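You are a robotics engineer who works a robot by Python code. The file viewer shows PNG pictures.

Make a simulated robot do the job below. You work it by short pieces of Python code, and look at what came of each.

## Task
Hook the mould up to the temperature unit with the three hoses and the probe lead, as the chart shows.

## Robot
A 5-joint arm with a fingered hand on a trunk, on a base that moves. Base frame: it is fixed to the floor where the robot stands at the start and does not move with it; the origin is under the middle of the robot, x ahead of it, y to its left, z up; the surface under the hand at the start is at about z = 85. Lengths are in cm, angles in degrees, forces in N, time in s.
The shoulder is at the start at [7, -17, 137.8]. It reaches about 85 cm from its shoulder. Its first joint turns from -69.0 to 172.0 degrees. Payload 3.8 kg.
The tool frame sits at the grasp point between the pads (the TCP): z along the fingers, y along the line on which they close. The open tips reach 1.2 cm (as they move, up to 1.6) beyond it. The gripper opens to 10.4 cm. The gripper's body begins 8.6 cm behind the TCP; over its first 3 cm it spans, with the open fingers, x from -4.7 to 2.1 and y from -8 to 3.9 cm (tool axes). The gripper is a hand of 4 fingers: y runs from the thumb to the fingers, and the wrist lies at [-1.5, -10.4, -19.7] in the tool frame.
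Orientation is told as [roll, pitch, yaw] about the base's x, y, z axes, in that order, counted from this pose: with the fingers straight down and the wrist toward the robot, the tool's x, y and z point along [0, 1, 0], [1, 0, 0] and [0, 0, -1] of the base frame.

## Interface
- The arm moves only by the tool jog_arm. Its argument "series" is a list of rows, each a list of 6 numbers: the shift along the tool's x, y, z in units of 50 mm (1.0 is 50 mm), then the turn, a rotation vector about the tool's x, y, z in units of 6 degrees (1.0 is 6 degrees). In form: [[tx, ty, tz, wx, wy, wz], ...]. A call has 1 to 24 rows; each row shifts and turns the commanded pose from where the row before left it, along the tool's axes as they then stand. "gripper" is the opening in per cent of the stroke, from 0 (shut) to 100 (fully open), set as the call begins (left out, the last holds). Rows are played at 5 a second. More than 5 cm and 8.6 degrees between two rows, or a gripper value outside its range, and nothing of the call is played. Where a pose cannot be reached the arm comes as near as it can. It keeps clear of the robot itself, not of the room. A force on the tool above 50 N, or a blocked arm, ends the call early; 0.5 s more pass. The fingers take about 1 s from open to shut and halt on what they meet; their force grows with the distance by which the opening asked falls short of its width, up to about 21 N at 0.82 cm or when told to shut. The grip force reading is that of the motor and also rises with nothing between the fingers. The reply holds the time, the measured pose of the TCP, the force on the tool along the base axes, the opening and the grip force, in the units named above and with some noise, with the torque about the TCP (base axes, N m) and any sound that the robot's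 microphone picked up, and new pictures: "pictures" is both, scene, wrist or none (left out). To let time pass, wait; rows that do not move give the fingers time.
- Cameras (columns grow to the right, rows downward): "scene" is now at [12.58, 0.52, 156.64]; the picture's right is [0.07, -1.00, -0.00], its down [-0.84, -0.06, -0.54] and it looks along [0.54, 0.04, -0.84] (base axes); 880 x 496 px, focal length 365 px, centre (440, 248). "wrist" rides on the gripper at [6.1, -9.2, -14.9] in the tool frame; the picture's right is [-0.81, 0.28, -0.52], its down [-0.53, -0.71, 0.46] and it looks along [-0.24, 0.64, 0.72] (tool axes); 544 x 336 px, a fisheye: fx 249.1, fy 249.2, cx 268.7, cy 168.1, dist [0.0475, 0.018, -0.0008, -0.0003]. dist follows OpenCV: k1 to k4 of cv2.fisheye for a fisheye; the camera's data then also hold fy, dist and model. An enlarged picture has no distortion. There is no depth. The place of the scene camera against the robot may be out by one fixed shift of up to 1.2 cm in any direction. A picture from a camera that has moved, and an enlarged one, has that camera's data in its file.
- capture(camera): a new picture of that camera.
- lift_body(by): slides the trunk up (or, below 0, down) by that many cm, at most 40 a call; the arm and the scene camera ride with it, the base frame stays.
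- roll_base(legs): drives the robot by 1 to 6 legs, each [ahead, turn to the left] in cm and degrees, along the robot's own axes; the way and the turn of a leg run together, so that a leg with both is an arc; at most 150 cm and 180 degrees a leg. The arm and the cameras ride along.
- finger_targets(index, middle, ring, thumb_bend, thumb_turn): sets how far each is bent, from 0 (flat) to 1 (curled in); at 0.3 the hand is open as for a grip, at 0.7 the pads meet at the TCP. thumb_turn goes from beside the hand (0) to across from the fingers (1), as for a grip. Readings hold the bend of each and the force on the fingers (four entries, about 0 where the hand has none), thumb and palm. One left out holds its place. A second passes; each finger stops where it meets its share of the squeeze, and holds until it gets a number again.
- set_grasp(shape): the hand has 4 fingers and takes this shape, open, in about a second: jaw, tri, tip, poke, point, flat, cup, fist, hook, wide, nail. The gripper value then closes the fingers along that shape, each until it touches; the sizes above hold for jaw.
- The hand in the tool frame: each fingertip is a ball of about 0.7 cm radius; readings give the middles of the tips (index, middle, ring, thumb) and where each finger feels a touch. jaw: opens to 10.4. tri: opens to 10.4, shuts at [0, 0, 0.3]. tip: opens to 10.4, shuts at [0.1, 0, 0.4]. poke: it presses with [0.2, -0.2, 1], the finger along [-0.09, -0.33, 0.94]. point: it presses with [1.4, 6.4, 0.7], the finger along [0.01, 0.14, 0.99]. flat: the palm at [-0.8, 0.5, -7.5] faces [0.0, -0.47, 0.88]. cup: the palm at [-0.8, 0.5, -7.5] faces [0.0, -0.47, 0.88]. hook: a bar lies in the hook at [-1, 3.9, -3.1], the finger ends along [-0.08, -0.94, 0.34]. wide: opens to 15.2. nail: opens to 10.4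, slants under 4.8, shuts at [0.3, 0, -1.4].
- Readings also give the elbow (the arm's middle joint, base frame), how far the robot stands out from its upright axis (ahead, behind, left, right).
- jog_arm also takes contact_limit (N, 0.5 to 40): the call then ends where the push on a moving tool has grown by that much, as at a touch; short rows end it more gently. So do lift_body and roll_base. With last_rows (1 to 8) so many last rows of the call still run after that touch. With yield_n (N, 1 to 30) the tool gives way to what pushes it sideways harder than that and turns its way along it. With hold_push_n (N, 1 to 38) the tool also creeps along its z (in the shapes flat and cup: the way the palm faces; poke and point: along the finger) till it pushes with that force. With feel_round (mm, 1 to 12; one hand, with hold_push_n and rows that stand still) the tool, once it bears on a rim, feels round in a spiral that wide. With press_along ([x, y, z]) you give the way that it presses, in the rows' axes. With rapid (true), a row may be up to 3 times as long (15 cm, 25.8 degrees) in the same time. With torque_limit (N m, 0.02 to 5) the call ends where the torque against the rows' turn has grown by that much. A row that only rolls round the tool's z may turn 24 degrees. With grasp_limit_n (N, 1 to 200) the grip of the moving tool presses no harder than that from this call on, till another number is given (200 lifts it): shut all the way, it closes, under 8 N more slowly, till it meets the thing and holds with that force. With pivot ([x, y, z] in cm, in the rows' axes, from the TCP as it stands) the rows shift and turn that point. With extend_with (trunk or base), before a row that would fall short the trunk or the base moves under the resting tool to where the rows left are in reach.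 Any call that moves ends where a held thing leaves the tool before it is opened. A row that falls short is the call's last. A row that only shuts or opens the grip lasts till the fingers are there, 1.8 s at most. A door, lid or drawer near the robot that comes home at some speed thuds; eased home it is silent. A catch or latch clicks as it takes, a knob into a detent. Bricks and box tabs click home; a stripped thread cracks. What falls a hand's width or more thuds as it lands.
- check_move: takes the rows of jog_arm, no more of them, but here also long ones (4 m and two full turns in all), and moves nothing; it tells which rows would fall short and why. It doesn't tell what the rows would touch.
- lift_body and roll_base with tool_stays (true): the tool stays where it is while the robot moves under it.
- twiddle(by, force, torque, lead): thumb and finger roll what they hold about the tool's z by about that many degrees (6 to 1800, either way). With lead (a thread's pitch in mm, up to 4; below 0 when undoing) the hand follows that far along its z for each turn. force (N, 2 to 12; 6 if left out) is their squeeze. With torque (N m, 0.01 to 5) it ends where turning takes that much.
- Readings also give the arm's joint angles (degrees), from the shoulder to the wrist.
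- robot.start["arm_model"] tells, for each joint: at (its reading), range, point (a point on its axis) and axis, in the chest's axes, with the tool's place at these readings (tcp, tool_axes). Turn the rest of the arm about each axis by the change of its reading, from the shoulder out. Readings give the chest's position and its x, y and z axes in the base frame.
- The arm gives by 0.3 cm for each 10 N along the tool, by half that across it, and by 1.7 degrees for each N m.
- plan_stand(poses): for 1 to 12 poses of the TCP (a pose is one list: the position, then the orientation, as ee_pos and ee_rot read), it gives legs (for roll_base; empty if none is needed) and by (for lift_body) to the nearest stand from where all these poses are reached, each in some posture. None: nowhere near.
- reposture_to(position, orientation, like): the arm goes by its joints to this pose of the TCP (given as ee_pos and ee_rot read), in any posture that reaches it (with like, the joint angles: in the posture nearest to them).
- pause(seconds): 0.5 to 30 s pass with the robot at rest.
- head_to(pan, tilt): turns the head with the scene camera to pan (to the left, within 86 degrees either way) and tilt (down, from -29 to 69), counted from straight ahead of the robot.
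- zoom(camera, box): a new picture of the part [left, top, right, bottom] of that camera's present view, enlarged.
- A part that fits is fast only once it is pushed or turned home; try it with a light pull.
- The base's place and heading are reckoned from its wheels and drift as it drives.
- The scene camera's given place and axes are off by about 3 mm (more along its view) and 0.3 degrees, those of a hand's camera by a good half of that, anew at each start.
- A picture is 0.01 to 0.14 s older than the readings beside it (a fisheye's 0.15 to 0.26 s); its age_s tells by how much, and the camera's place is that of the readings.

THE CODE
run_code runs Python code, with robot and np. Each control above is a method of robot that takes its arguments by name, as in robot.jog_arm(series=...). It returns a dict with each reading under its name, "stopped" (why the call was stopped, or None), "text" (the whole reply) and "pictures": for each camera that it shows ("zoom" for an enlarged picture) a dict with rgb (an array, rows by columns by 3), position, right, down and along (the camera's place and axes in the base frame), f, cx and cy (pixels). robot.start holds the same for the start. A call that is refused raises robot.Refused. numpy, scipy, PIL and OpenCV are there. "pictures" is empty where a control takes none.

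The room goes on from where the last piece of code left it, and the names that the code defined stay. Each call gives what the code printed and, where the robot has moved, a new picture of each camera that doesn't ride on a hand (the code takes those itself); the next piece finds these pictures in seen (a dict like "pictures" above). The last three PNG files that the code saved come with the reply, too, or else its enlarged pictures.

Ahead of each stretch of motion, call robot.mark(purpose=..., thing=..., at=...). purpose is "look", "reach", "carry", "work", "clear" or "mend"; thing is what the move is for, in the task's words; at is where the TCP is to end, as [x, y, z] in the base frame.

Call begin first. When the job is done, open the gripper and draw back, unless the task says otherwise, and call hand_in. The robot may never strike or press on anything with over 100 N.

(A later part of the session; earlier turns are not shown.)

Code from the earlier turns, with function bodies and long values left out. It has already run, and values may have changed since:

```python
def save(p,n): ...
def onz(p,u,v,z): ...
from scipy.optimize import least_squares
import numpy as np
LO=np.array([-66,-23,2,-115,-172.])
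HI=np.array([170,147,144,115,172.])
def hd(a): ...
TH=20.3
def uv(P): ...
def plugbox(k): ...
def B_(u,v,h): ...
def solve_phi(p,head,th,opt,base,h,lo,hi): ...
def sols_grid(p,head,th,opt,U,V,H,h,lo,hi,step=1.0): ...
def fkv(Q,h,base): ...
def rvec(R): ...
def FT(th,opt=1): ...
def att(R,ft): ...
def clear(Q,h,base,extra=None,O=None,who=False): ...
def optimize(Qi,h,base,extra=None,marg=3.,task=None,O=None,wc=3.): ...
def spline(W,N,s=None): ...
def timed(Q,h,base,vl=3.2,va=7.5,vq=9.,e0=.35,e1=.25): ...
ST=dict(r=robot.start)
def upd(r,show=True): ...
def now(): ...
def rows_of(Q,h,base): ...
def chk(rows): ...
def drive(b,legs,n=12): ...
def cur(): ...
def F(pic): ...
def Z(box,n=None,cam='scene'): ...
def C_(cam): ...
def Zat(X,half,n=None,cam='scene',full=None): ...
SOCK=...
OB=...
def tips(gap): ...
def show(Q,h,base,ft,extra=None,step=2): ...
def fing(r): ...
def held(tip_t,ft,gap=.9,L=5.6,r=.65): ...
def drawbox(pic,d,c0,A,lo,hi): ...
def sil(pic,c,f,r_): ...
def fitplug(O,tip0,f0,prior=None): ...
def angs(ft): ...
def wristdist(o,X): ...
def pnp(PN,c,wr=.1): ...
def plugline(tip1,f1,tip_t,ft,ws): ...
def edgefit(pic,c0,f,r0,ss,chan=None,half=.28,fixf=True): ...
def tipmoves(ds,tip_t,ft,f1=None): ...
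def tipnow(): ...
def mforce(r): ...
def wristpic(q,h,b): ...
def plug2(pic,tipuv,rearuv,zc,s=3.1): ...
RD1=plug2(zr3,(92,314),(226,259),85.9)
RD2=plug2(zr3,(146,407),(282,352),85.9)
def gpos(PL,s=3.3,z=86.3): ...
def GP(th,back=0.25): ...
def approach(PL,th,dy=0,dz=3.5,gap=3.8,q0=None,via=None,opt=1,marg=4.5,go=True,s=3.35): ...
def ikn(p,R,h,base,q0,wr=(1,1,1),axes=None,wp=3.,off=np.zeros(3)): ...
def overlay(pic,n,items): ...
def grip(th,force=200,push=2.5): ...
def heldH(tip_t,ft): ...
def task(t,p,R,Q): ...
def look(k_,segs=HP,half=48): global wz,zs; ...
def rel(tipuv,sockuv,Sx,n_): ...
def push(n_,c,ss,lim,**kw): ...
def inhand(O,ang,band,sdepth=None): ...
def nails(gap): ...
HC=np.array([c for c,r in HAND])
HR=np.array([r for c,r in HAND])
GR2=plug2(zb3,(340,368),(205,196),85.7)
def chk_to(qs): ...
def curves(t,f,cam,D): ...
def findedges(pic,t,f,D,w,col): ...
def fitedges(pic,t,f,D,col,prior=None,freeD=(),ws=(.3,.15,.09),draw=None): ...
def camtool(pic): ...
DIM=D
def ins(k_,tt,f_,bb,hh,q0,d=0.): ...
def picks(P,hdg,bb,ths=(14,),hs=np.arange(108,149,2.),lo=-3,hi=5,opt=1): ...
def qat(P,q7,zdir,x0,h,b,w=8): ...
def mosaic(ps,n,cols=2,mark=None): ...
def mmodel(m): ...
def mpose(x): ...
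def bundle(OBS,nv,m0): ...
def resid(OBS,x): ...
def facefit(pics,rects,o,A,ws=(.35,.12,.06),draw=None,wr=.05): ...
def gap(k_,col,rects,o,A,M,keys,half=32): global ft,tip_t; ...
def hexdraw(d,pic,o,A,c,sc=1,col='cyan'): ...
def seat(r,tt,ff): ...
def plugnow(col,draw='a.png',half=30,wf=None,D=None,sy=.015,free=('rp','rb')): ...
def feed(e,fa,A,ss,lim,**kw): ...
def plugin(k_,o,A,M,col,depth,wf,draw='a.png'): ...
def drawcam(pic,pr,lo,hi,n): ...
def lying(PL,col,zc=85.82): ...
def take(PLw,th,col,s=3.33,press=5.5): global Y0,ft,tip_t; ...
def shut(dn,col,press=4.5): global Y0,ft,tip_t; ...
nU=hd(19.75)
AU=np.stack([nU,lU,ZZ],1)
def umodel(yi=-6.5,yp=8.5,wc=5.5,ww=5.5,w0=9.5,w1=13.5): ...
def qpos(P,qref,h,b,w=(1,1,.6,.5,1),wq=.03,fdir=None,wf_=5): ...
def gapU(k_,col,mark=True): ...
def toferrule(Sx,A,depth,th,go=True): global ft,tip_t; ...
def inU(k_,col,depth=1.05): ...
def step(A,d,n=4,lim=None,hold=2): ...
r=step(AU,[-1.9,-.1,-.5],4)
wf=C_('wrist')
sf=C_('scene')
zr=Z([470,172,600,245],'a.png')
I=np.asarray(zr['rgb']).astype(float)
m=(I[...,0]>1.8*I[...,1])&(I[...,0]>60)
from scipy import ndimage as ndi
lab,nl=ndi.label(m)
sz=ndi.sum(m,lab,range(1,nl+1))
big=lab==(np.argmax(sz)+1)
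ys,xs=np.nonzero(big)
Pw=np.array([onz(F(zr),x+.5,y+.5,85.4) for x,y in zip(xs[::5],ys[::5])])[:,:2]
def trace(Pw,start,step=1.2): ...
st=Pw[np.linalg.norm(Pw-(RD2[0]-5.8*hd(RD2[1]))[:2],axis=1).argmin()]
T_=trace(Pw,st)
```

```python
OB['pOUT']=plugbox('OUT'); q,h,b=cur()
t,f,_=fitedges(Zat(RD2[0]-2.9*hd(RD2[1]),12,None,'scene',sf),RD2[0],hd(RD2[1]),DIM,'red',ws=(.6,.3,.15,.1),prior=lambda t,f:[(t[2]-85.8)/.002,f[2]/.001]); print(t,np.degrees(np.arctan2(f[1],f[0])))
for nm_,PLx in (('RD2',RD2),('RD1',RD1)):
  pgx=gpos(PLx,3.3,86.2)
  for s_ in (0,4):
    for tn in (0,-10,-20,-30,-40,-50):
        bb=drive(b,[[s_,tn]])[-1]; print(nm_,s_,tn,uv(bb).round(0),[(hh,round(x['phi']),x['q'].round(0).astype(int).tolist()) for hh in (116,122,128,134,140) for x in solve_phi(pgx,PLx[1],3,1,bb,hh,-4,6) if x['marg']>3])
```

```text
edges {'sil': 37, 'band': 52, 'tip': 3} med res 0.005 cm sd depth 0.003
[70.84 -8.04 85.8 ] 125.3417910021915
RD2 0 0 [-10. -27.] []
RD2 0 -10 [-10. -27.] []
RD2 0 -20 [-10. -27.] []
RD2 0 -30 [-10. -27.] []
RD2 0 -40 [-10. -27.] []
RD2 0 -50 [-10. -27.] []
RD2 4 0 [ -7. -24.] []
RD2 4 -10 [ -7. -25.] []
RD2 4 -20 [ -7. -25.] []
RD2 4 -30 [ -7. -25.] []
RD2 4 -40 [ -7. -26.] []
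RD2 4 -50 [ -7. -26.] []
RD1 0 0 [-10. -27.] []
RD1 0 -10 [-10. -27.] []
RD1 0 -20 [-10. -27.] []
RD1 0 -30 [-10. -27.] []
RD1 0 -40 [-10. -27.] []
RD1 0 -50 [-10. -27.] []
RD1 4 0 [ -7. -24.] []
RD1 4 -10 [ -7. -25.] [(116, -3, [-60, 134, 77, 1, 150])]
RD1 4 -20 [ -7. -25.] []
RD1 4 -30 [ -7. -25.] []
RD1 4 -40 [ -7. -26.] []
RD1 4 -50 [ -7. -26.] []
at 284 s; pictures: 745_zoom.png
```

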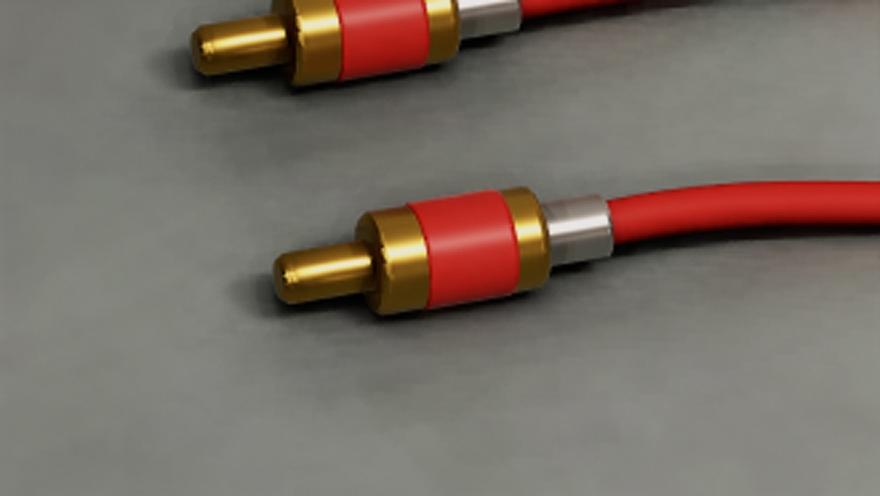

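```python
for k,v in OB.items(): print(k,v)
print(LO,HI)
print(cur())
print(SOCK)
print(RD1,RD2,GR2)
s=C_('scene'); save(s,'a.png') if False else None
from PIL import Image
Image.fromarray(s['rgb']).resize((1760,992)).save('a.png')
w=C_('wrist'); Image.fromarray(w['rgb']).resize((1088,672)).save('b.png')
```

```text
table (array([52.04,  1.13, 83.1 ]), array([[ 0.94, -0.35,  0.  ],
       [ 0.35,  0.94,  0.  ],
       [ 0.  ,  0.  ,  1.  ]]), array([32., 61.,  2.]))
mould (array([38.66, -9.07, 93.25]), array([[ 0.92, -0.39,  0.  ],
       [ 0.39,  0.92,  0.  ],
       [ 0.  ,  0.  ,  1.  ]]), array([ 7.27, 11.9 ,  8.15]))
strap (array([ 38.57,  -9.05, 102.  ]), array([[ 0.92, -0.39,  0.  ],
       [ 0.39,  0.92,  0.  ],
       [ 0.  ,  0.  ,  1.  ]]), array([1.6, 4. , 0.7]))
plateL (array([34.54,  3.26, 94.25]), array([[ 0.92, -0.39,  0.  ],
       [ 0.39,  0.92,  0.  ],
       [ 0.  ,  0.  ,  1.  ]]), array([8.3 , 0.95, 9.15]))
plateR (array([ 44.66, -20.54,  94.25]), array([[ 0.92, -0.39,  0.  ],
       [ 0.39,  0.92,  0.  ],
       [ 0.  ,  0.  ,  1.  ]]), array([8.3 , 0.95, 9.15]))
unit (array([66.3 , 16.65, 96.5 ]), array([[ 0.94, -0.34,  0.  ],
       [ 0.34,  0.94,  0.  ],
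       [ 0.  ,  0.  ,  1.  ]]), array([ 9. , 12. , 11.5]))
gauge (array([ 59.39,   7.45, 103.09]), array([[ 0.94, -0.34,  0.  ],
       [ 0.34,  0.94,  0.  ],
       [ 0.  ,  0.  ,  1.  ]]), array([0.6, 2.5, 2.5]))
chart (array([26.94, 29.  , 98.44]), array([[ 0.74, -0.51,  0.43],
       [ 0.44,  0.86,  0.26],
       [-0.5 ,  0.  ,  0.87]]), array([ 0.3, 21. , 15. ]))
foot (array([28.66, 30.03, 85.2 ]), array([[ 0.86, -0.51,  0.  ],
       [ 0.51,  0.86,  0.  ],
       [ 0.  ,  0.  ,  1.  ]]), array([ 9.5, 21. ,  0.2]))
strut (array([30.8 , 31.31, 95.1 ]), array([[ 0.86, -0.51,  0.  ],
       [ 0.51,  0.86,  0.  ],
       [ 0.  ,  0.  ,  1.  ]]), array([ 7.,  4., 10.]))
wall (array([ 84.41,  31.22, 100.  ]), array([[ 0.94, -0.35,  0.  ],
       [ 0.35,  0.94,  0.  ],
       [ 0.  ,  0.  ,  1.  ]]), array([  7., 300., 100.]))
carton (array([ 81.55, -84.99,  90.  ]), array([[ 0.94, -0.35,  0.  ],
       [ 0.35,  0.94,  0.  ],
       [ 0.  ,  0.  ,  1.  ]]), array([22., 22., 13.]))
pUP (array([52.2 , 19.48, 90.89]), array([[ 0.94, -0.34,  0.  ],
       [ 0.34,  0.94,  0.  ],
       [ 0.  ,  0.  ,  1.  ]]), array([2.1, 0.6, 0.6]))
sOUT (array([57.62, 12.42, 90.89]), array([[ 0.94, -0.34,  0.  ],
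       [ 0.34,  0.94,  0.  ],
       [ 0.  ,  0.  ,  1.  ]]), array([0.6, 0.9, 0.9]))
sIN (array([59.79,  6.32, 90.89]), array([[ 0.94, -0.34,  0.  ],
       [ 0.34,  0.94,  0.  ],
       [ 0.  ,  0.  ,  1.  ]]), array([0.6, 0.9, 0.9]))
sA (array([27.53, -3.89, 89.51]), array([[ 0.92, -0.39,  0.  ],
       [ 0.39,  0.92,  0.  ],
       [ 0.  ,  0.  ,  1.  ]]), array([0.6, 0.9, 0.9]))
sB (array([29.86, -9.42, 89.5 ]), array([[ 0.92, -0.39,  0.  ],
       [ 0.39,  0.92,  0.  ],
       [ 0.  ,  0.  ,  1.  ]]), array([0.6, 0.9, 0.9]))
sC (array([ 32.2 , -14.94,  89.5 ]), array([[ 0.92, -0.39,  0.  ],
       [ 0.39,  0.92,  0.  ],
       [ 0.  ,  0.  ,  1.  ]]), array([0.6, 0.9, 0.9]))
sD (array([ 34.53, -20.47,  89.49]), array([[ 0.92, -0.39,  0.  ],
       [ 0.39,  0.92,  0.  ],
       [ 0.  ,  0.  ,  1.  ]]), array([0.6, 0.9, 0.9]))
sMP (array([28.71, -6.66, 96.44]), array([[ 0.92, -0.39,  0.  ],
       [ 0.39,  0.92,  0.  ],
       [ 0.  ,  0.  ,  1.  ]]), array([0.6, 0.9, 0.9]))
pC (array([ 30.17, -15.8 ,  89.5 ]), array([[ 0.92, -0.39,  0.  ],
       [ 0.39,  0.92,  0.  ],
       [ 0.  ,  0.  ,  1.  ]]), array([2.8 , 0.85, 0.85]))
pOUT (array([55.54, 11.67, 90.89]), array([[ 0.94, -0.34,  0.  ],
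       [ 0.34,  0.94,  0.  ],
       [ 0.  ,  0.  ,  1.  ]]), array([2.8 , 0.85, 0.85]))
[ -66.  -23.    2. -115. -172.] [170. 147. 144. 115. 172.]
(array([ 31. ,  10.6,  55.5, -82.2, 134.8]), np.float64(144.57), array([ -0.29, -29.05,  63.11]))
{'A': (array([26.98, -4.12, 89.51]), 22.9), 'B': (array([29.31, -9.65, 89.5 ]), 22.9), 'C': (array([ 31.64, -15.18,  89.5 ]), 22.9), 'D': (array([ 33.98, -20.71,  89.49]), 22.9), 'MP': (array([28.16, -6.89, 96.44]), 22.9), 'IN': (array([59.23,  6.11, 90.89]), 19.75), 'OUT': (array([57.05, 12.21, 90.89]), 19.75), 'UP': (array([54.18, 20.19, 90.89]), 19.75)}
(array([75.06, -5.03, 85.9 ]), np.float64(125.36802015707744), np.float64(5.755397213395995)) (array([70.85, -8.03, 85.9 ]), np.float64(124.19511862161345), np.float64(5.67807616545775)) (array([ 37.28, -38.42,  85.7 ]), np.float64(-133.04337033169617), np.float64(5.598474456844214))
at 284 s; pictures: a.png, b.png
```

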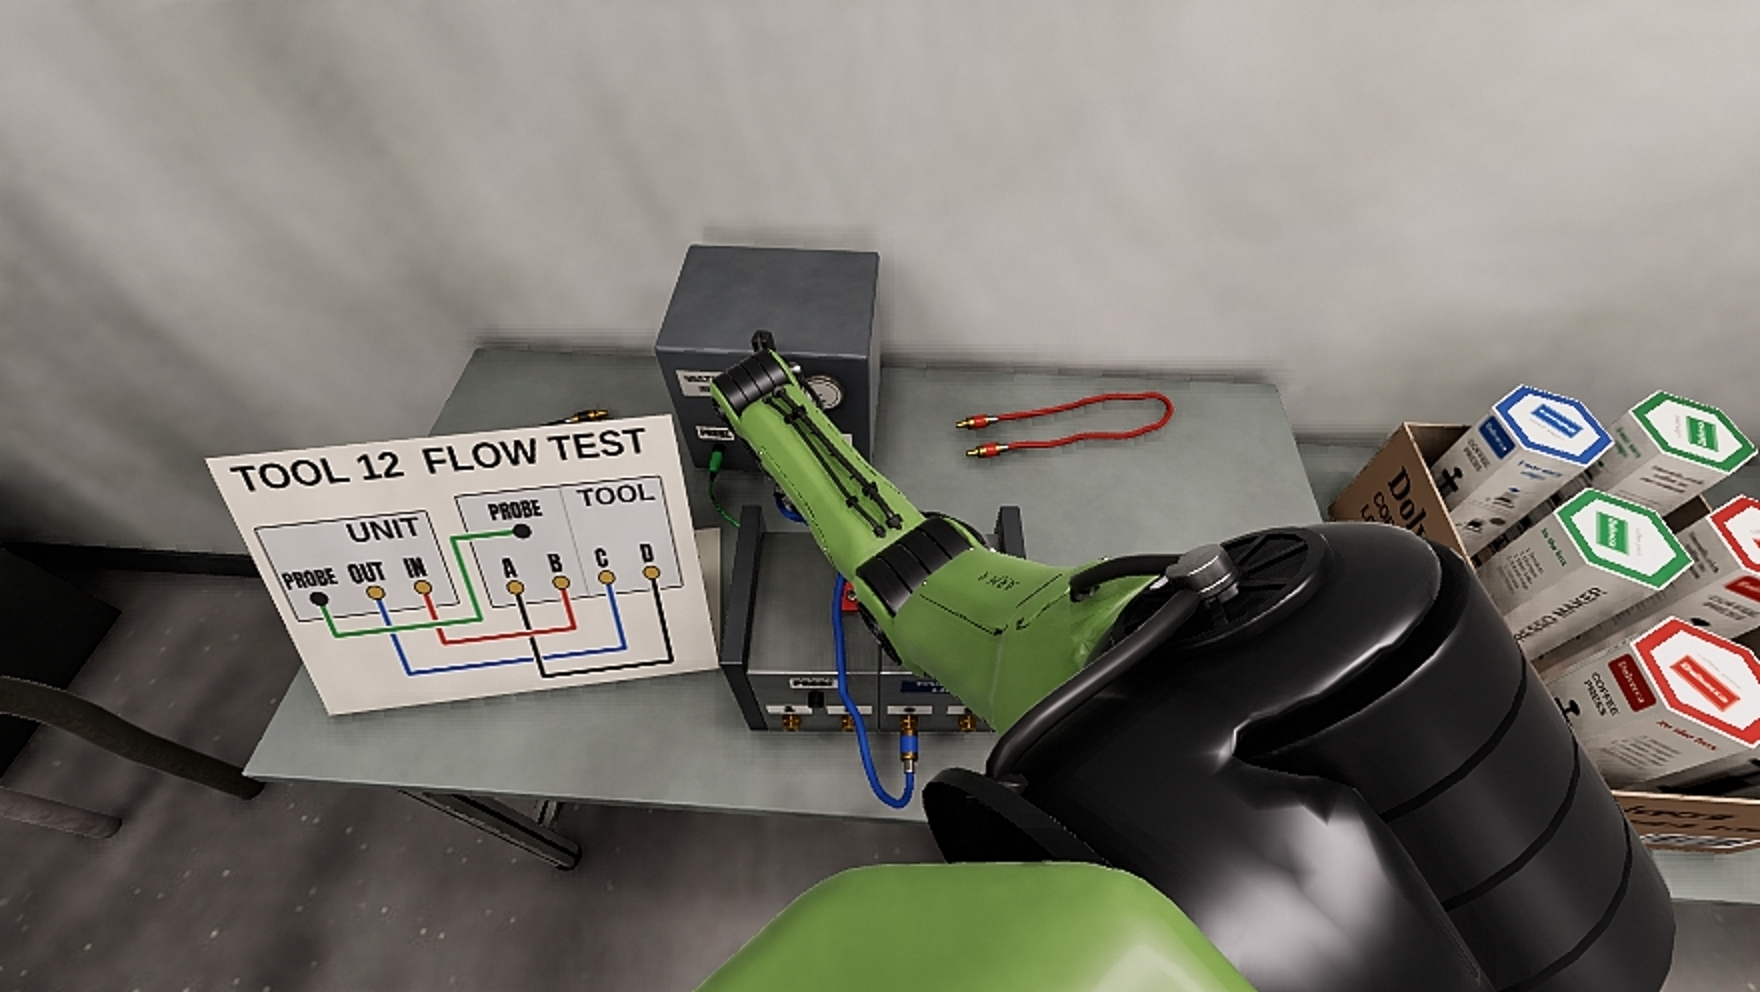

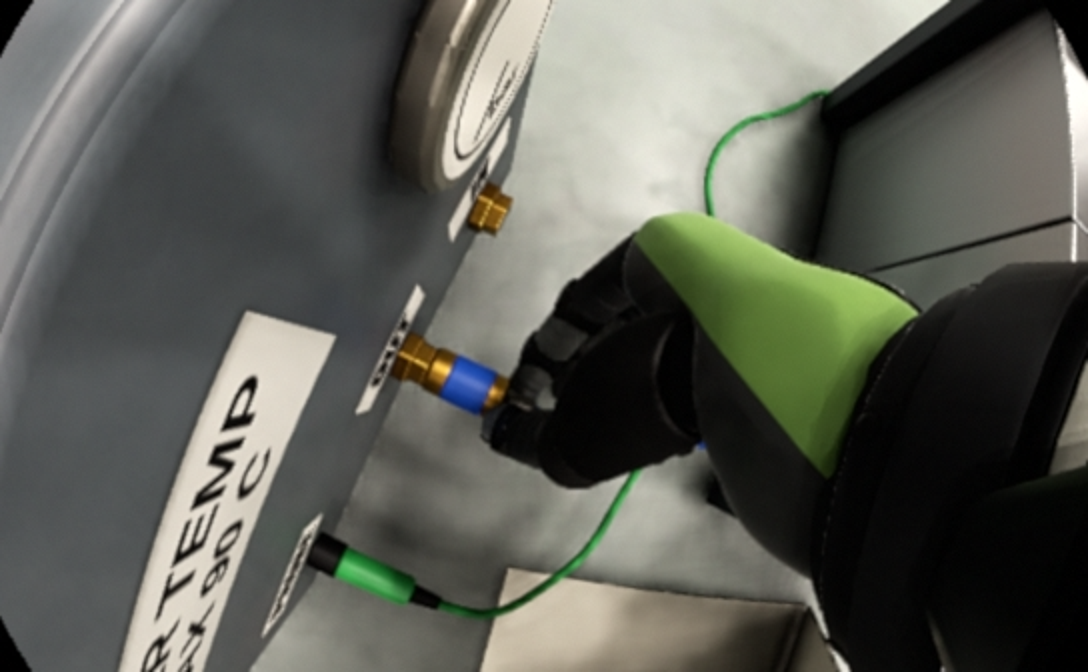

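```python
np.set_printoptions(linewidth=200)
RD2w=(np.array([70.84,-8.04,85.9]),125.3); RD1w=(np.array([75.06,-5.03,85.9]),125.4)
us=np.arange(-14,4.1,2.); vs=np.arange(-44,-9,3.); hs=np.arange(108,149,2.)
for name,PL in (('RD2',RD2w),('RD1',RD1w)):
  for opt in (1,):
    for H in (20,30,43,55,65):
        U,V,hh=np.meshgrid(us,vs,hs,indexing='ij'); Hh=np.full(U.shape,float(H))
        PH,MG,AC=sols_grid(gpos(PL,3.3,86.0),PL[1],3,opt,U,V,Hh,hh,-2,3)
        ok=(MG>4)&(AC>1)
        print(name,'opt',opt,'H',H,'n',ok.sum())
        if ok.any():
            print('      v=',' '.join('%7d'%v for v in vs))
            for i,u in enumerate(us):
                print('  u=%4d'%u,' '.join(('%3d-%3d'%(hs[ok[i,j]].min(),hs[ok[i,j]].max()) if ok[i,j].any() else '   .   ') for j in range(len(vs))))
```

```text
.   
  u= -12    .       .       .       .       .       .       .       .       .       .    128-128    .   
  u= -10    .       .       .       .       .       .       .       .    130-130 130-130 130-130 130-130
  u=  -8    .       .       .       .       .       .       .       .       .    132-132 132-132 132-132
  u=  -6    .       .       .       .       .       .       .       .       .    134-134 134-134 134-134
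  u=  -4    .       .       .       .       .       .       .    134-134    .    136-136 136-136 136-136
  u=  -2    .       .       .       .       .       .    134-134    .    136-136 138-138 138-138 138-138
  u=   0    .       .       .       .       .       .       .    136-136 138-138 138-140 140-140 140-142
  u=   2    .       .       .       .       .    134-134 136-136 138-140 140-142 140-142 142-144 142-144
  u=   4    .       .       .       .       .    136-136 138-140 140-142 140-144 142-146 144-146 144-146
RD2 opt 1 H 65 n 131
      v=     -44     -41     -38     -35     -32     -29     -26     -23     -20     -17     -14     -11
  u= -14    .       .       .       .       .       .       .    130-130 130-130 128-128 128-128 126-126
  u= -12    .       .       .       .       .       .       .    132-132 132-132 132-132 130-130 130-130
  u= -10    .       .       .       .       .       .       .    134-134 134-134 134-134 134-134 132-132
  u=  -8    .       .       .       .       .    134-134    .    136-136 136-136 136-136 136-136 134-136
  u=  -6    .       .       .       .    134-134 136-136 136-136 138-138 138-140 138-140 138-140 138-138
  u=  -4    .       .       .    134-134 136-136 138-138 138-140 140-140 140-142 140-142 140-142 140-140
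  u=  -2    .       .       .       .    136-136 138-140 140-142 140-144 142-144 142-144 142-144 142-144
  u=   0    .       .       .    136-136 138-140 140-144 142-146 142-148 144-148 144-148 144-146 144-146
  u=   2    .       .       .    136-138 138-146 142-148 144-148 144-148 146-148 146-148 146-148 146-148
  u=   4    .       .    136-136 138-148 140-148 142-148 146-148 148-148 148-148    .       .    148-148
RD1 opt 1 H 20 n 43
      v=     -44     -41     -38     -35     -32     -29     -26     -23     -20     -17     -14     -11
  u= -14    .       .       .       .       .       .       .       .       .       .       .       .   
  u= -12    .       .       .       .       .       .       .       .       .       .       .       .   
  u= -10    .       .       .       .       .       .       .       .       .       .       .       .   
  u=  -8    .       .       .       .       .       .       .       .       .       .       .       .   
  u=  -6    .       .       .       .       .       .       .       .       .       .       .       .   
  u=  -4 108-132    .       .       .       .       .       .       .       .       .    110-110 110-110
  u=  -2    .       .       .       .       .       .       .       .       .    112-112 112-112 112-112
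  u=   0    .       .       .       .       .       .       .       .       .    114-114 114-114 114-114
  u=   2    .       .       .       .       .       .       .       .    114-114 116-116 116-116 116-116
  u=   4    .    120-146    .       .       .       .       .       .    116-116 116-116 118-118 118-118
RD1 opt 1 H 30 n 40
      v=     -44     -41     -38     -35     -32     -29     -26     -23     -20     -17     -14     -11
  u= -14    .       .       .       .       .       .       .       .       .       .       .       .   
  u= -12    .       .       .       .       .       .       .    108-108    .       .       .       .   
  u= -10    .       .       .       .       .       .       .       .       .       .       .       .   
  u=  -8    .       .       .       .       .       .    114-114 114-114 114-114 114-114    .       .   
  u=  -6    .       .       .       .       .       .    116-116 116-116 116-116 116-116 116-116 116-116
  u=  -4    .       .       .       .       .       .       .    118-118 118-118 118-118 118-118 118-118
  u=  -2    .       .       .       .       .    118-118 118-118    .    120-120 120-120 120-120 120-120
  u=   0    .       .       .       .       .       .    120-120 120-120 120-120    .    122-122 122-122
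  u=   2    .       .       .       .       .    120-120 120-120 122-122 122-122 122-122    .       .   
  u=   4 144-148    .       .       .       .       .    122-122 122-122 122-122 124-124 124-124    .   
RD1 opt 1 H 43 n 9
      v=     -44     -41     -38     -35     -32     -29     -26     -23     -20     -17     -14     -11
  u= -14    .       .       .       .       .       .       .       .       .       .    112-112 108-110
  u= -12    .       .       .       .       .       .       .       .       .       .    116-116    .   
  u= -10    .       .       .       .       .       .       .       .       .       .       .    118-118
  u=  -8    .       .       .       .       .       .       .       .       .       .       .       .   
  u=  -6    .       .       .       .       .       .       .       .       .       .       .       .   
  u=  -4    .       .       .       .       .       .       .       .       .       .       .       .   
  u=  -2    .       .       .       .       .       .       .       .    126-126    .       .       .   
  u=   0    .       .       .       .       .       .    126-126    .       .    128-128    .       .   
  u=   2    .       .       .       .       .       .       .    128-128    .       .       .       .   
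  u=   4    .       .       .       .       .       .       .       .       .       .       .       .   
RD1 opt 1 H 55 n 22
      v=     -44     -41     -38     -35     -32     -29     -26     -23     -20     -17     -14     -11
  u= -14    .       .       .       .       .       .       .       .       .       .       .       .   
  u= -12    .       .       .       .       .       .       .       .       .    122-122 120-120    .   
  u= -10    .       .       .       .       .       .       .       .       .    124-124    .       .   
  u=  -8    .       .       .       .       .       .       .       .       .       .       .    126-126
  u=  -6    .       .       .       .       .       .       .       .       .       .       .    128-128
  u=  -4    .       .       .       .       .       .       .       .       .       .       .       .   
  u=  -2    .       .       .       .       .       .       .       .    132-132    .       .       .   
  u=   0    .       .       .       .       .       .       .       .    134-134 134-134    .    136-136
  u=   2    .       .       .       .       .       .       .    134-134    .    136-136 136-138 138-138
  u=   4    .       .       .       .       .       .    134-134 136-136 136-136 138-138 138-140 138-140
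RD1 opt 1 H 65 n 74
      v=     -44     -41     -38     -35     -32     -29     -26     -23     -20     -17     -14     -11
  u= -14    .       .       .       .       .       .       .       .       .       .       .       .   
  u= -12    .       .       .       .       .    126-126    .    126-126 126-126    .    124-124    .   
  u= -10    .       .       .       .       .       .       .       .    128-128 128-128    .    124-126
  u=  -8    .       .       .       .       .       .       .    130-130 130-130 130-130 130-130 128-128
  u=  -6    .       .       .       .       .       .    132-132 132-132 132-132 132-132 132-132 132-132
  u=  -4    .       .       .       .    132-132    .    134-134 134-134 134-136 136-136 134-136 134-134
  u=  -2    .       .       .       .       .    134-134 136-136 136-136 136-138 138-138 138-138 136-138
  u=   0    .       .       .       .       .    136-136 136-138 138-138 138-140 140-140 140-140 138-140
  u=   2    .       .       .       .       .    138-138 138-140 140-142 140-142 142-144 142-144 142-142
  u=   4    .       .       .       .    136-136 138-140 140-142 142-144 142-146 144-146 144-146 144-144
at 284 s; pictures: none, as the robot has not moved
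```

```python
tt0=np.array([3.3,0,0.27+3.3*np.sin(np.radians(3.5))]); f0=FT(3.5)
OBB={k:v for k,v in OB.items() if k not in('sB',)}
res=[]
for H in (55,60,65,70,75):
    for u in (-14,-12,-10):
        for v in (-28,-24,-20,-16):
            bb=B_(u,v,H)
            pk=picks(gpos(RD2w,3.3),125.3,bb,ths=(3,),hs=np.arange(120,142,.5),lo=-.8,hi=1.2)
            qq,ph,err=ins('B',tt0,f0,bb,148.,[0,0,70,-30,60],d=1.6)
            c=clear(qq,148.,bb,tips(2.6),O=OBB)
            if pk:
                m=pk[len(pk)//2]; print(H,u,v,'pick h',m[1],m[2],m[3],m[4],'| B',qq.round(0),ph,round(err,2),round(float(c),1))
            else: print(H,u,v,'no pick','| B',qq.round(0),ph,round(err,2),round(float(c),1))
```

```text
55 -14 -28 no pick | B [-19.  10. 108. -98. 147.] 24.3 0.0 -1.0
55 -14 -24 pick h 126.0 0.6 [-63.  99.  62.   7. 135.] 7.6 | B [ -22.   13.  109. -100.  148.] 19.7 0.0 -0.8
55 -14 -20 pick h 126.0 0.9 [-61.  95.  57.  12. 131.] 7.2 | B [ -25.   16.  110. -101.  149.] 15.0 0.0 -0.5
55 -14 -16 no pick | B [ -28.   18.  110. -102.  150.] 10.3 0.0 -0.2
55 -12 -28 no pick | B [-22.   9. 110. -95. 147.] 27.1 0.0 -1.0
55 -12 -24 no pick | B [-25.  11. 112. -97. 148.] 22.5 0.0 -0.9
55 -12 -20 no pick | B [-28.  14. 113. -98. 149.] 17.8 0.0 -0.7
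55 -12 -16 no pick | B [-32.  17. 113. -99. 151.] 13.1 0.0 -0.4
55 -10 -28 no pick | B [-25.   7. 113. -91. 147.] 30.2 0.0 -1.0
55 -10 -24 pick h 129.5 -0.0 [-60.  93.  71.  -2. 129.] 8.3 | B [-29.  10. 114. -93. 148.] 25.6 0.0 -1.0
55 -10 -20 no pick | B [-32.  13. 115. -95. 150.] 20.9 0.0 -0.9
55 -10 -16 pick h 130.5 -0.5 [-56.  84.  60.   9. 118.] 7.2 | B [-35.  16. 115. -96. 151.] 16.2 0.0 -0.6
60 -14 -28 no pick | B [ -19.   12.  107. -103.  152.] 18.5 0.0 -0.8
60 -14 -24 no pick | B [ -22.   15.  108. -104.  152.] 13.9 0.0 -0.5
60 -14 -20 pick h 128.0 0.1 [-59.  87.  53.  13. 126.] 6.9 | B [ -25.   17.  108. -106.  153.] 9.2 0.0 -0.1
60 -14 -16 pick h 127.5 0.2 [-58.  84.  47.  20. 123.] 6.2 | B [ -29.   19.  108. -107.  154.] 4.5 0.0 -0.2
60 -12 -28 no pick | B [-22.  11. 110. -99. 152.] 21.8 0.0 -0.9
60 -12 -24 pick h 130.0 -0.4 [-59.  88.  63.   3. 127.] 7.6 | B [ -26.   13.  111. -101.  153.] 17.1 0.0 -0.7
60 -12 -20 pick h 130.0 1.1 [-59.  85.  57.  10. 125.] 7.5 | B [ -29.   16.  112. -103.  154.] 12.4 0.0 -0.3
60 -12 -16 pick h 130.0 0.4 [-57.  81.  51.  16. 120.] 6.8 | B [ -32.   18.  111. -104.  155.] 7.7 0.0 -0.2
60 -10 -28 no pick | B [-26.   9. 113. -95. 153.] 25.4 0.0 -1.0
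60 -10 -24 no pick | B [-29.  12. 114. -97. 154.] 20.7 0.0 -0.9
60 -10 -20 pick h 132.5 -0.5 [-55.  80.  61.   5. 118.] 7.5 | B [-33.  14. 114. -99. 155.] 16.0 0.0 -0.6
60 -10 -16 pick h 132.5 -0.0 [-55.  77.  54.  12. 116.] 7.1 | B [ -36.   17.  114. -100.  156.] 11.3 0.0 -0.3
65 -14 -28 pick h 129.5 -0.5 [-61.  87.  60.   4. 132.] 7.5 | B [ -18.   14.  105. -108.  156.] 11.6 0.0 -0.3
65 -14 -24 pick h 130.0 -0.8 [-58.  83.  54.   9. 126.] 6.9 | B [ -22.   16.  106. -110.  156.] 7.0 0.0 -0.2
65 -14 -20 pick h 129.5 0.6 [-58.  80.  48.  17. 124.] 6.8 | B [ -25.   18.  106. -111.  157.] 2.3 0.0 -0.2
65 -14 -16 pick h 129.0 -0.1 [-56.  77.  40.  23. 120.] 5.6 | B [ -29.   20.  105. -111.  158.] -2.2 0.0 -0.2
65 -12 -28 no pick | B [ -22.   12.  109. -105.  157.] 15.3 0.0 -0.6
65 -12 -24 pick h 132.0 -0.2 [-57.  80.  58.   6. 124.] 7.5 | B [ -25.   14.  109. -107.  157.] 10.6 0.0 -0.2
65 -12 -20 pick h 132.0 0.5 [-56.  77.  51.  12. 121.] 7.1 | B [ -29.   16.  110. -108.  158.] 5.9 0.0 -0.2
65 -12 -16 pick h 132.0 -0.5 [-53.  73.  44.  19. 115.] 6.3 | B [ -32.   18.  109. -109.  159.] 1.2 0.0 -0.2
65 -10 -28 pick h 133.0 0.0 [-59.  83.  67.  -3. 126.] 8.4 | B [ -26.   11.  112. -101.  158.] 19.4 0.0 -0.8
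65 -10 -24 pick h 134.0 -0.1 [-56.  77.  61.   2. 120.] 7.9 | B [ -29.   13.  113. -103.  158.] 14.7 0.0 -0.5
65 -10 -20 pick h 134.5 -0.1 [-54.  73.  54.   9. 116.] 7.3 | B [ -33.   15.  113. -104.  159.] 9.9 0.0 -0.1
65 -10 -16 pick h 134.5 -0.3 [-52.  70.  46.  16. 112.] 6.7 | B [ -36.   17.  113. -105.  160.] 5.2 0.0 -0.2
70 -14 -28 pick h 131.0 0.5 [-60.  81.  54.   8. 130.] 7.5 | B [ -18.   15.  102. -113.  160.] 4.6 0.2 -0.1
70 -14 -24 pick h 131.5 -0.2 [-57.  76.  48.  13. 124.] 6.8 | B [ -22.   17.  103. -113.  160.] 1.1 0.37 0.0
70 -14 -20 pick h 131.0 0.1 [-56.  74.  41.  20. 121.] 6.2 | B [ -26.   19.  104. -113.  161.] -2.8 0.47 -0.1
70 -14 -16 pick h 130.0 -0.4 [-53.  71.  32.  28. 117.] 4.9 | B [ -30.   20.  103. -113.  162.] -7.1 0.5 -0.5
70 -12 -28 pick h 133.5 -0.7 [-57.  77.  58.   3. 124.] 7.6 | B [ -20.   14.  105. -112.  161.] 7.2 0.0 -0.2
70 -12 -24 pick h 134.0 -0.4 [-55.  73.  51.   9. 120.] 7.2 | B [ -24.   15.  106. -113.  161.] 2.7 0.01 -0.2
70 -12 -20 pick h 134.0 -0.4 [-53.  70.  44.  16. 116.] 6.6 | B [ -28.   17.  106. -113.  162.] -1.3 0.11 -0.1
70 -12 -16 pick h 133.0 -0.2 [-52.  68.  35.  24. 114.] 5.8 | B [ -32.   18.  106. -113.  162.] -5.6 0.14 -0.4
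70 -10 -28 pick h 135.5 -0.6 [-55.  74.  61.  -1. 121.] 8.0 | B [ -24.   12.  110. -108.  162.] 11.7 0.0 -0.3
70 -10 -24 pick h 136.5 -0.7 [-52.  69.  53.   6. 115.] 7.4 | B [ -28.   14.  110. -109.  162.] 7.1 0.0 -0.2
70 -10 -20 pick h 136.5 -0.2 [-51.  66.  46.  13. 112.] 7.0 | B [ -31.   15.  110. -110.  163.] 2.4 0.0 -0.2
70 -10 -16 pick h 136.0 -0.4 [-49.  64.  37.  21. 109.] 6.3 | B [ -35.   17.  109. -111.  164.] -2.2 0.0 -0.2
75 -14 -28 pick h 133.0 -0.6 [-56.  73.  48.  10. 125.] 6.9 | B [ -20.   17.  101. -113.  164.] 1.3 1.1 0.1
75 -14 -24 pick h 133.0 -0.5 [-54.  70.  40.  17. 121.] 6.4 | B [ -25.   18.  102. -113.  165.] -2.3 1.23 -0.2
75 -14 -20 pick h 132.0 -0.2 [-53.  67.  32.  25. 118.] 5.4 | B [ -29.   19.  102. -113.  165.] -6.4 1.28 -0.7
75 -14 -16 no pick | B [ -32.   20.  101. -113.  166.] -10.8 1.26 0.2
75 -12 -28 pick h 135.5 -0.7 [-54.  70.  50.   7. 121.] 7.3 | B [ -22.   15.  104. -113.  165.] 3.0 0.72 0.1
75 -12 -24 pick h 135.5 -0.0 [-53.  67.  43.  14. 118.] 6.9 | B [ -26.   16.  105. -113.  166.] -0.6 0.84 0.3
75 -12 -20 pick h 135.0 -0.1 [-51.  64.  34.  22. 114.] 6.1 | B [ -30.   17.  105. -113.  166.] -4.6 0.89 -0.5
75 -12 -16 pick h 133.0 0.5 [-51.  63.  26.  31. 114.] 5.0 | B [ -34.   18.  104. -113.  167.] -9.0 0.88 -0.2
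75 -10 -28 pick h 137.5 -0.1 [-53.  67.  53.   4. 118.] 7.7 | B [ -24.   13.  106. -113.  166.] 4.6 0.3 0.0
75 -10 -24 pick h 138.0 0.1 [-50.  63.  45.  11. 114.] 7.2 | B [ -28.   14.  107. -113.  166.] 1.0 0.41 0.1
75 -10 -20 pick h 138.0 -0.3 [-47.  60.  35.  19. 110.] 6.5 | B [ -32.   15.  107. -113.  167.] -3.0 0.46 -0.0
75 -10 -16 pick h 136.5 -0.3 [-47.  59.  26.  28. 108.] 5.5 | B [ -35.   16.  106. -113.  167.] -7.4 0.45 -0.4
at 284 s; pictures: none, as the robot has not moved
```

```python
q,h,b=cur(); print(uv(b),b[2]-TH)
for H in (67,68.5,70,71.5):
    bb=np.array([b[0],b[1],H+TH])
    pk=picks(gpos(RD2w,3.3),125.3,bb,ths=(3,),hs=np.arange(120,142,.25),lo=-.5,hi=.7); print(H,pk[:3])
    for d in (-3,-1,1.05):
        qq,ph,err=ins('B',tt0,f0,bb,148.,[0,0,70,-30,60],d=d); print('   B',d,qq.round(0),ph,round(err,2),clear(qq,148.,bb,heldH(tt0,f0),O=OBB,who=True))
bb=np.array([b[0],b[1],70+TH])
qq,ph,err=ins('B',tt0,f0,bb,148.,[0,0,70,-30,60],d=-3); q2,_,_=ins('B',tt0,f0,bb,148.,qq,d=1.05)
chk_to([np.array([10,20,70,-80,140.]),qq,q2])
qg=np.array([-55,74,61,-1,121.])
def res(x):
    qa,qm,qb=x[:5],x[5:10],x[10:]
    pa,Ra,_=fkv(qa,h,b); pb,Rb,_=fkv(qb,h,bb); pm,Rm,_=fkv(qm,h,(b+bb)/2)
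    return np.r_[3*(pa-pb),3*np.degrees(rvec(Ra.T@Rb)),(pm-pb),np.degrees(rvec(Rm.T@Rb)),.03*(qb-qg),.2*(pb-[71,-10,104])]
r=least_squares(res,np.r_[[-50,90,65,0,130],[-52,80,63,0,125],qg],bounds=(np.tile(LO+6,3),np.tile(HI-6,3))); x=r.x.reshape(3,5); print(x.round(0),r.fun[:12].round(2))
p_,R_,_=fkv(x[2],h,bb); print(p_,att(R_,FT(3)))
```

```text
[-10.35 -27.15] 42.81178299756276
67 [(3, np.float64(133.75), np.float64(0.2), array([-58.,  79.,  63.,  -0., 124.]), 8.2)]
   B -3 [-36.   8. 117. -91. 160.] 26.1 0.0 {'table': (3.0, (17,)), 'mould': (4.6, (19,)), 'sA': (5.7, (19,)), 'sC': (4.6, (11,)), 'sMP': (4.7, (9,)), 'pC': (0.3, (11,))}
   B -1 [-31.  10. 115. -98. 160.] 20.9 0.0 {'table': (3.1, (17,)), 'mould': (2.6, (19,)), 'plateL': (5.6, (5,)), 'sA': (4.9, (19,)), 'sC': (2.6, (11,)), 'sMP': (2.6, (9,)), 'pC': (-0.5, (11,))}
   B 1.05 [ -26.   12.  112. -103.  160.] 16.0 0.0 {'table': (3.2, (17,)), 'mould': (0.5, (19,)), 'strap': (5.9, (5,)), 'plateL': (4.2, (5,)), 'sA': (3.7, (18,)), 'sC': (0.7, (11,)), 'sD': (5.7, (11,)), 'sMP': (0.5, (9,)), 'pC': (-0.2, (12,))}
68.5 [(3, np.float64(134.5), np.float64(-0.1), array([-56.,  76.,  61.,   1., 122.]), 8.0)]
   B -3 [-35.   8. 117. -93. 162.] 24.3 0.0 {'table': (3.0, (17,)), 'mould': (4.6, (19,)), 'sA': (5.7, (19,)), 'sC': (4.6, (11,)), 'sMP': (4.7, (9,)), 'pC': (0.3, (11,))}
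   B -1 [ -31.   10.  115. -100.  162.] 18.8 0.0 {'table': (3.1, (17,)), 'mould': (2.6, (19,)), 'plateL': (5.0, (5,)), 'sA': (4.9, (19,)), 'sC': (2.7, (11,)), 'sMP': (2.5, (9,)), 'pC': (-0.4, (11,))}
   B 1.05 [ -26.   12.  111. -105.  161.] 13.7 0.0 {'table': (3.2, (17,)), 'mould': (0.5, (19,)), 'plateL': (3.6, (5,)), 'sA': (3.7, (18,)), 'sC': (0.8, (11,)), 'sD': (5.8, (11,)), 'sMP': (0.4, (9,)), 'pC': (-0.1, (12,))}
70 [(3, np.float64(135.0), np.float64(0.3), array([-56.,  74.,  59.,   2., 122.]), 8.0), (3, np.float64(135.25), np.float64(-0.3), array([-55.,  74.,  59.,   1., 121.]), 7.9)]
   B -3 [-35.   9. 117. -95. 163.] 22.4 0.0 {'table': (3.1, (17,)), 'mould': (4.6, (19,)), 'sA': (5.7, (19,)), 'sC': (4.6, (11,)), 'sMP': (4.6, (9,)), 'pC': (0.3, (11,))}
   B -1 [ -30.   11.  114. -102.  163.] 16.5 0.0 {'table': (3.2, (17,)), 'mould': (2.6, (19,)), 'plateL': (4.4, (5,)), 'sA': (4.9, (19,)), 'sC': (2.7, (11,)), 'sMP': (2.5, (9,)), 'pC': (-0.2, (11,))}
   B 1.05 [ -26.   12.  110. -108.  162.] 11.2 0.0 {'table': (3.3, (17,)), 'mould': (0.5, (19,)), 'plateL': (2.9, (5,)), 'sA': (3.7, (18,)), 'sC': (0.9, (11,)), 'sD': (5.9, (11,)), 'sMP': (0.4, (9,)), 'pC': (0.1, (12,))}
71.5 [(3, np.float64(135.75), np.float64(0.0), array([-55.,  72.,  57.,   3., 120.]), 7.9), (3, np.float64(136.0), np.float64(-0.5), array([-54.,  71.,  57.,   3., 119.]), 7.7)]
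   B -3 [-35.   9. 117. -97. 165.] 20.2 0.0 {'table': (3.1, (17,)), 'mould': (4.6, (19,)), 'plateL': (5.9, (5,)), 'sA': (5.7, (19,)), 'sC': (4.6, (11,)), 'sMP': (4.5, (9,)), 'pC': (0.3, (11,))}
   B -1 [ -30.   11.  113. -104.  164.] 14.0 0.0 {'table': (3.2, (17,)), 'mould': (2.6, (19,)), 'plateL': (3.7, (5,)), 'sA': (4.9, (19,)), 'sC': (2.7, (11,)), 'sMP': (2.4, (9,)), 'pC': (-0.0, (11,))}
   B 1.05 [ -25.   13.  109. -110.  163.] 8.5 0.0 {'table': (3.3, (17,)), 'mould': (0.5, (19,)), 'plateL': (2.3, (5,)), 'sA': (3.6, (18,)), 'sC': (1.1, (11,)), 'sMP': (0.4, (9,)), 'pC': (0.3, (12,))}
every row is in reach
[[ 11.  40.  67. -43.  47.]
 [-14.  55.  71. -40.  78.]
 [-48.  72.  70. -34. 122.]] [ 0.12 -0.14  0.16 -0.22 -0.18  0.13 -0.57 -0.02 -0.82  1.29  0.21 -0.17]
[74.92 -8.23 97.27] [108.3  -7.2 -15.2]
at 284 s; pictures: scene
```

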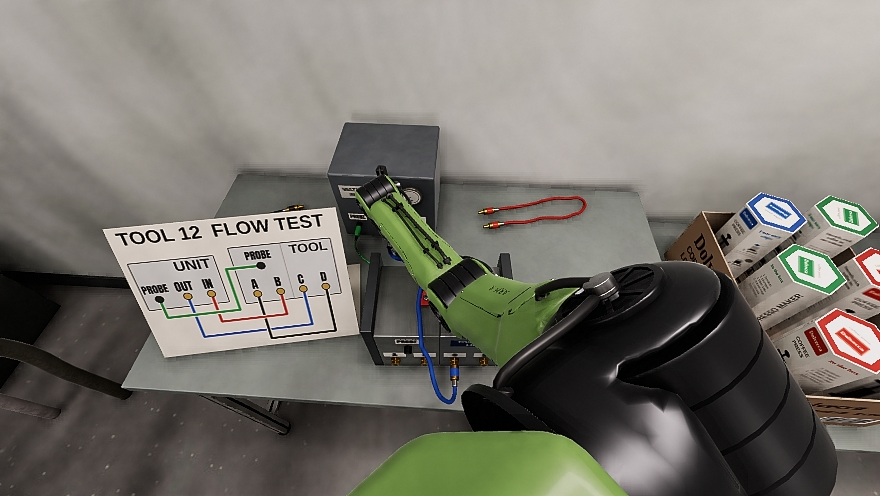

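```python
for i,(c,r_) in enumerate(zip(HC,HR)): print(i,c,r_)
print(ST['r']['text'])
```

```text
0 [ -1.5  -10.44 -19.72] 4.8
1 [ -1.5   -7.43 -15.73] 3.5
2 [ -1.5   -5.62 -13.33] 3.5
3 [ -1.5   -3.82 -10.94] 3.3
4 [-1.5  -2.01 -8.54] 3.1
5 [  6.29  -9.71 -15.48] 1.6
6 [  3.   -8.  -15.5] 1.2
7 [ 0.8  2.6 -6.3] 1.5
8 [-3.2  2.6 -6.3] 1.5
9 [ 0.5 -4.  -7.5] 1.9
10 [ 0. -4. -4.] 1.3
11 [ 0.85  4.   -2.3 ] 1.0
12 [-1.   4.  -2.3] 1.0
13 [-2.8  1.2 -2.6] 1.0
14 [ 0.5  2.4 -7.8] 1.5
15 [-3.   2.4 -7.8] 1.5
time_s: 284.4
ee_pos: [52.83, 11.88, 91.53]
ee_rot: [11.7, 33.3, -69.3]
force: [-6.5, 1.6, 0.2]
mean force: [-4.9, 1.93, 0.32]
torque: [0.0, -0.05, 0.13]
finger_gap: 0.5
gripper_force: 13.5
shape: fingers
bend: [0.63, 0.52, 0.95, 0.74, 0.97]
finger forces: [9.0, 0.1, 0.1, 0.0, 17.2, 0.1]
fingertips: [[0.71, 1.68, 0.35], [-1.14, 2.98, 0.46], [-2.58, -0.73, -5.46], [1.14, -0.25, 0.1]]
touch: [[0.63, 1.24, 0.38], -, -, [1.33, -0.05, 0.26]]
joint angles: [31.0, 10.6, 0.0, 55.5, 0.0, -82.2, 134.8]
elbow: [32.75, -15.42, 117.58]
joints allow a turn about the tool's z of: [0.0, 0.0]
trunk travel left (down, up): [-89.8, 4.2]
robot x, y, heading: [0.31, -29.13, 63.7]
stands out: [63.2, 27.2, 30.9, 35.2]
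chest position: [0.23, -29.03, 144.57]
chest axes: [[0.4419, 0.8971, 0.0002], [-0.8971, 0.4419, -0.0009], [-0.0009, 0.0002, 1.0]]
head pan, tilt: [-40.0, 55.0]
at 284 s; pictures: none, as the robot has not moved
```

```python
q,h,b=cur(); bb=np.array([b[0],b[1],71.3+TH]); qg=np.array([-55,72,57,3,120.])
def res(x):
    qa,qm,qb=x[:5],x[5:10],x[10:]
    pa,Ra,_=fkv(qa,h,b); pb,Rb,_=fkv(qb,h,bb); pm,Rm,_=fkv(qm,h,(b+bb)/2)
    return np.r_[3*(pa-pb),3*np.degrees(rvec(Ra.T@Rb)),(pm-pb),np.degrees(rvec(Rm.T@Rb)),.03*(qb-qg),.6*(pb-[72,-11,102])]
r=least_squares(res,np.r_[[11,40,67,-43,47],[-14,55,71,-40,78],[-48,72,70,-34,122]],bounds=(np.tile(LO+6,3),np.tile(HI-6,3))); x=r.x.reshape(3,5); print(x.round(0),r.fun[:12].round(2))
qa=x[0]; pa,Ra,_=fkv(qa,h,b); print(pa,att(Ra,FT(3)))
qq=qa
for t in np.linspace(0,1,8):
    bt=b+(bb-b)*t; qq=ikn(pa,Ra,h,bt,qq,wr=(.3,)*3); p_,R_,_=fkv(qq,h,bt); print(round(t,2),qq.round(0),(p_-pa).round(2),np.degrees(np.linalg.norm(rvec(R_.T@Ra))).round(1),clear(qq,h,bt,tips(3.8),who=True))
p0,R0_,_=fkv(q,h,b)
q1=ikn(p0+[-.3,-1.6,3.2],R0_,h,b,q,wr=(.25,)*3)
q2=qpos(np.array([53.5,4,103]),q1,h,b); q3=qpos(np.array([61,-5,108]),(q2+qa)/2,h,b)
OO={k:v for k,v in OB.items() if k not in('pOUT',)}
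Qo=optimize(spline([q1,q2,q3,qa],18),h,b,tips(3.8),marg=3.5,O=OO)
Qp=timed(np.vstack([spline([q,q1],3)[:-1],Qo]),h,b,va=8.2,vq=10); show(Qp,h,b,FT(3),tips(3.8),1)
rows=rows_of(Qp,h,b); chk(rows)
```

```text
[[  9.  39.  74. -48.  -5.]
 [-16.  56.  78. -45.  29.]
 [-60.  80.  77. -38.  84.]] [ 0.22 -0.25  0.27  0.07 -0.43  0.29 -0.7  -0.02 -1.09  0.75  1.2  -0.83]
[73.79 -9.94 98.6 ] [151.1 -44.    3.2]
0.0 [  9.  39.  74. -48.  -5.] [0. 0. 0.] 0.0 {}
0.14 [  3.  44.  75. -48.   4.] [-0.    0.   -0.01] 1.1 {}
0.29 [ -4.  49.  77. -47.  13.] [-0.01  0.01 -0.01] 2.0 {}
0.43 [-13.  55.  78. -46.  24.] [-0.01  0.   -0.02] 2.7 {}
0.57 [-23.  61.  79. -44.  37.] [-0.01 -0.   -0.02] 2.9 {'plateR': (5.8, (5,))}
0.71 [-34.  68.  79. -41.  52.] [-0.01 -0.01 -0.01] 2.6 {'plateR': (5.8, (5,))}
0.86 [-48.  74.  78. -39.  68.] [-0.01 -0.01 -0.  ] 1.5 {}
1.0 [-61.  80.  77. -37.  85.] [ 0.  0. -0.] 0.1 {}
0 [ 31.  11.  56. -82. 135.] [52.7 11.2 91.5] [15.1  7.2 33.6] 0.1
1 [ 29.  11.  60. -86. 135.] [52.7 10.6 92.7] [15.2  7.6 33.1] 0.6
2 [ 27.  12.  68. -91. 135.] [52.4  9.5 94.7] [15.3  8.1 32.4] 2.0
3 [ 25.  14.  72. -93. 127.] [53.2  7.1 95. ] [23.1  8.  28.8] 3.7
4 [ 23.  16.  75. -95. 119.] [54.1  4.8 95.5] [30.9  7.6 25.2] 3.8
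5 [ 21.  19.  78. -96. 111.] [54.9  2.8 95.9] [38.7  6.8 21.9] 3.5
6 [ 20.  21.  80. -96. 103.] [55.9  1.  96.2] [46.5  5.8 18.8] 3.6
7 [ 18.  23.  81. -95.  95.] [56.9 -0.5 96.6] [54.3  4.5 15.9] 3.5
8 [ 17.  24.  82. -93.  87.] [58.  -1.7 96.9] [62.   3.  13.1] 3.8
9 [ 16.  26.  83. -91.  79.] [59.1 -2.8 97.2] [69.6  1.3 10.5] 4.4
10 [ 15.  28.  83. -88.  72.] [60.3 -3.7 97.4] [77.  -0.9  8. ] 4.8
11 [ 15.  29.  83. -85.  65.] [61.5 -4.5 97.6] [84.3 -3.5  5.7] 5.0
12 [ 14.  31.  83. -82.  57.] [62.8 -5.2 97.7] [91.5 -6.4  3.6] 5.3
13 [ 13.  32.  82. -79.  50.] [64.  -5.9 97.9] [98.4 -9.7  1.8] 5.7
14 [ 13.  33.  82. -75.  43.] [65.3 -6.5 98. ] [105.2 -13.4   0.3] 6.1
15 [ 12.  34.  81. -71.  35.] [66.6 -7.1 98.1] [111.9 -17.4  -0.8] 6.4
16 [ 12.  35.  80. -67.  28.] [67.9 -7.6 98.2] [118.6 -21.8  -1.5] 6.6
17 [ 11.  36.  79. -63.  21.] [69.2 -8.1 98.2] [125.2 -26.3  -1.7] 6.8
18 [ 11.  37.  77. -59.  14.] [70.5 -8.6 98.3] [132.  -31.1  -1.4] 7.0
19 [ 10.  37.  76. -55.   7.] [71.7 -9.1 98.4] [138.5 -35.8  -0.4] 7.4
20 [ 10.  38.  75. -52.   1.] [72.7 -9.5 98.5] [144.  -39.5   0.9] 7.7
21 [ 10.  38.  74. -50.  -2.] [73.3 -9.8 98.5] [148.3 -42.2   2.2] 6.9
22 [  9.  39.  74. -48.  -5.] [73.8 -9.9 98.6] [151.1 -44.    3.2] 6.5
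{'table': (3.8, (0, 17)), 'plateL': (4.0, (0, 2)), 'unit': (2.0, (0, 5)), 'gauge': (3.9, (3, 7)), 'chart': (3.5, (0, 0)), 'pUP': (4.5, (0, 18)), 'sOUT': (2.9, (0, 16)), 'sIN': (3.3, (0, 11)), 'pOUT': (0.1, (0, 16))}
every row is in reach
fingertips at the last pose, as now bent (base frame): [[74.7, -7.6, 97.8], [76.6, -7.2, 98.9], [72.4, -8.8, 104.4], [73.3, -9.1, 97.8]]
at 284 s; pictures: scene
```

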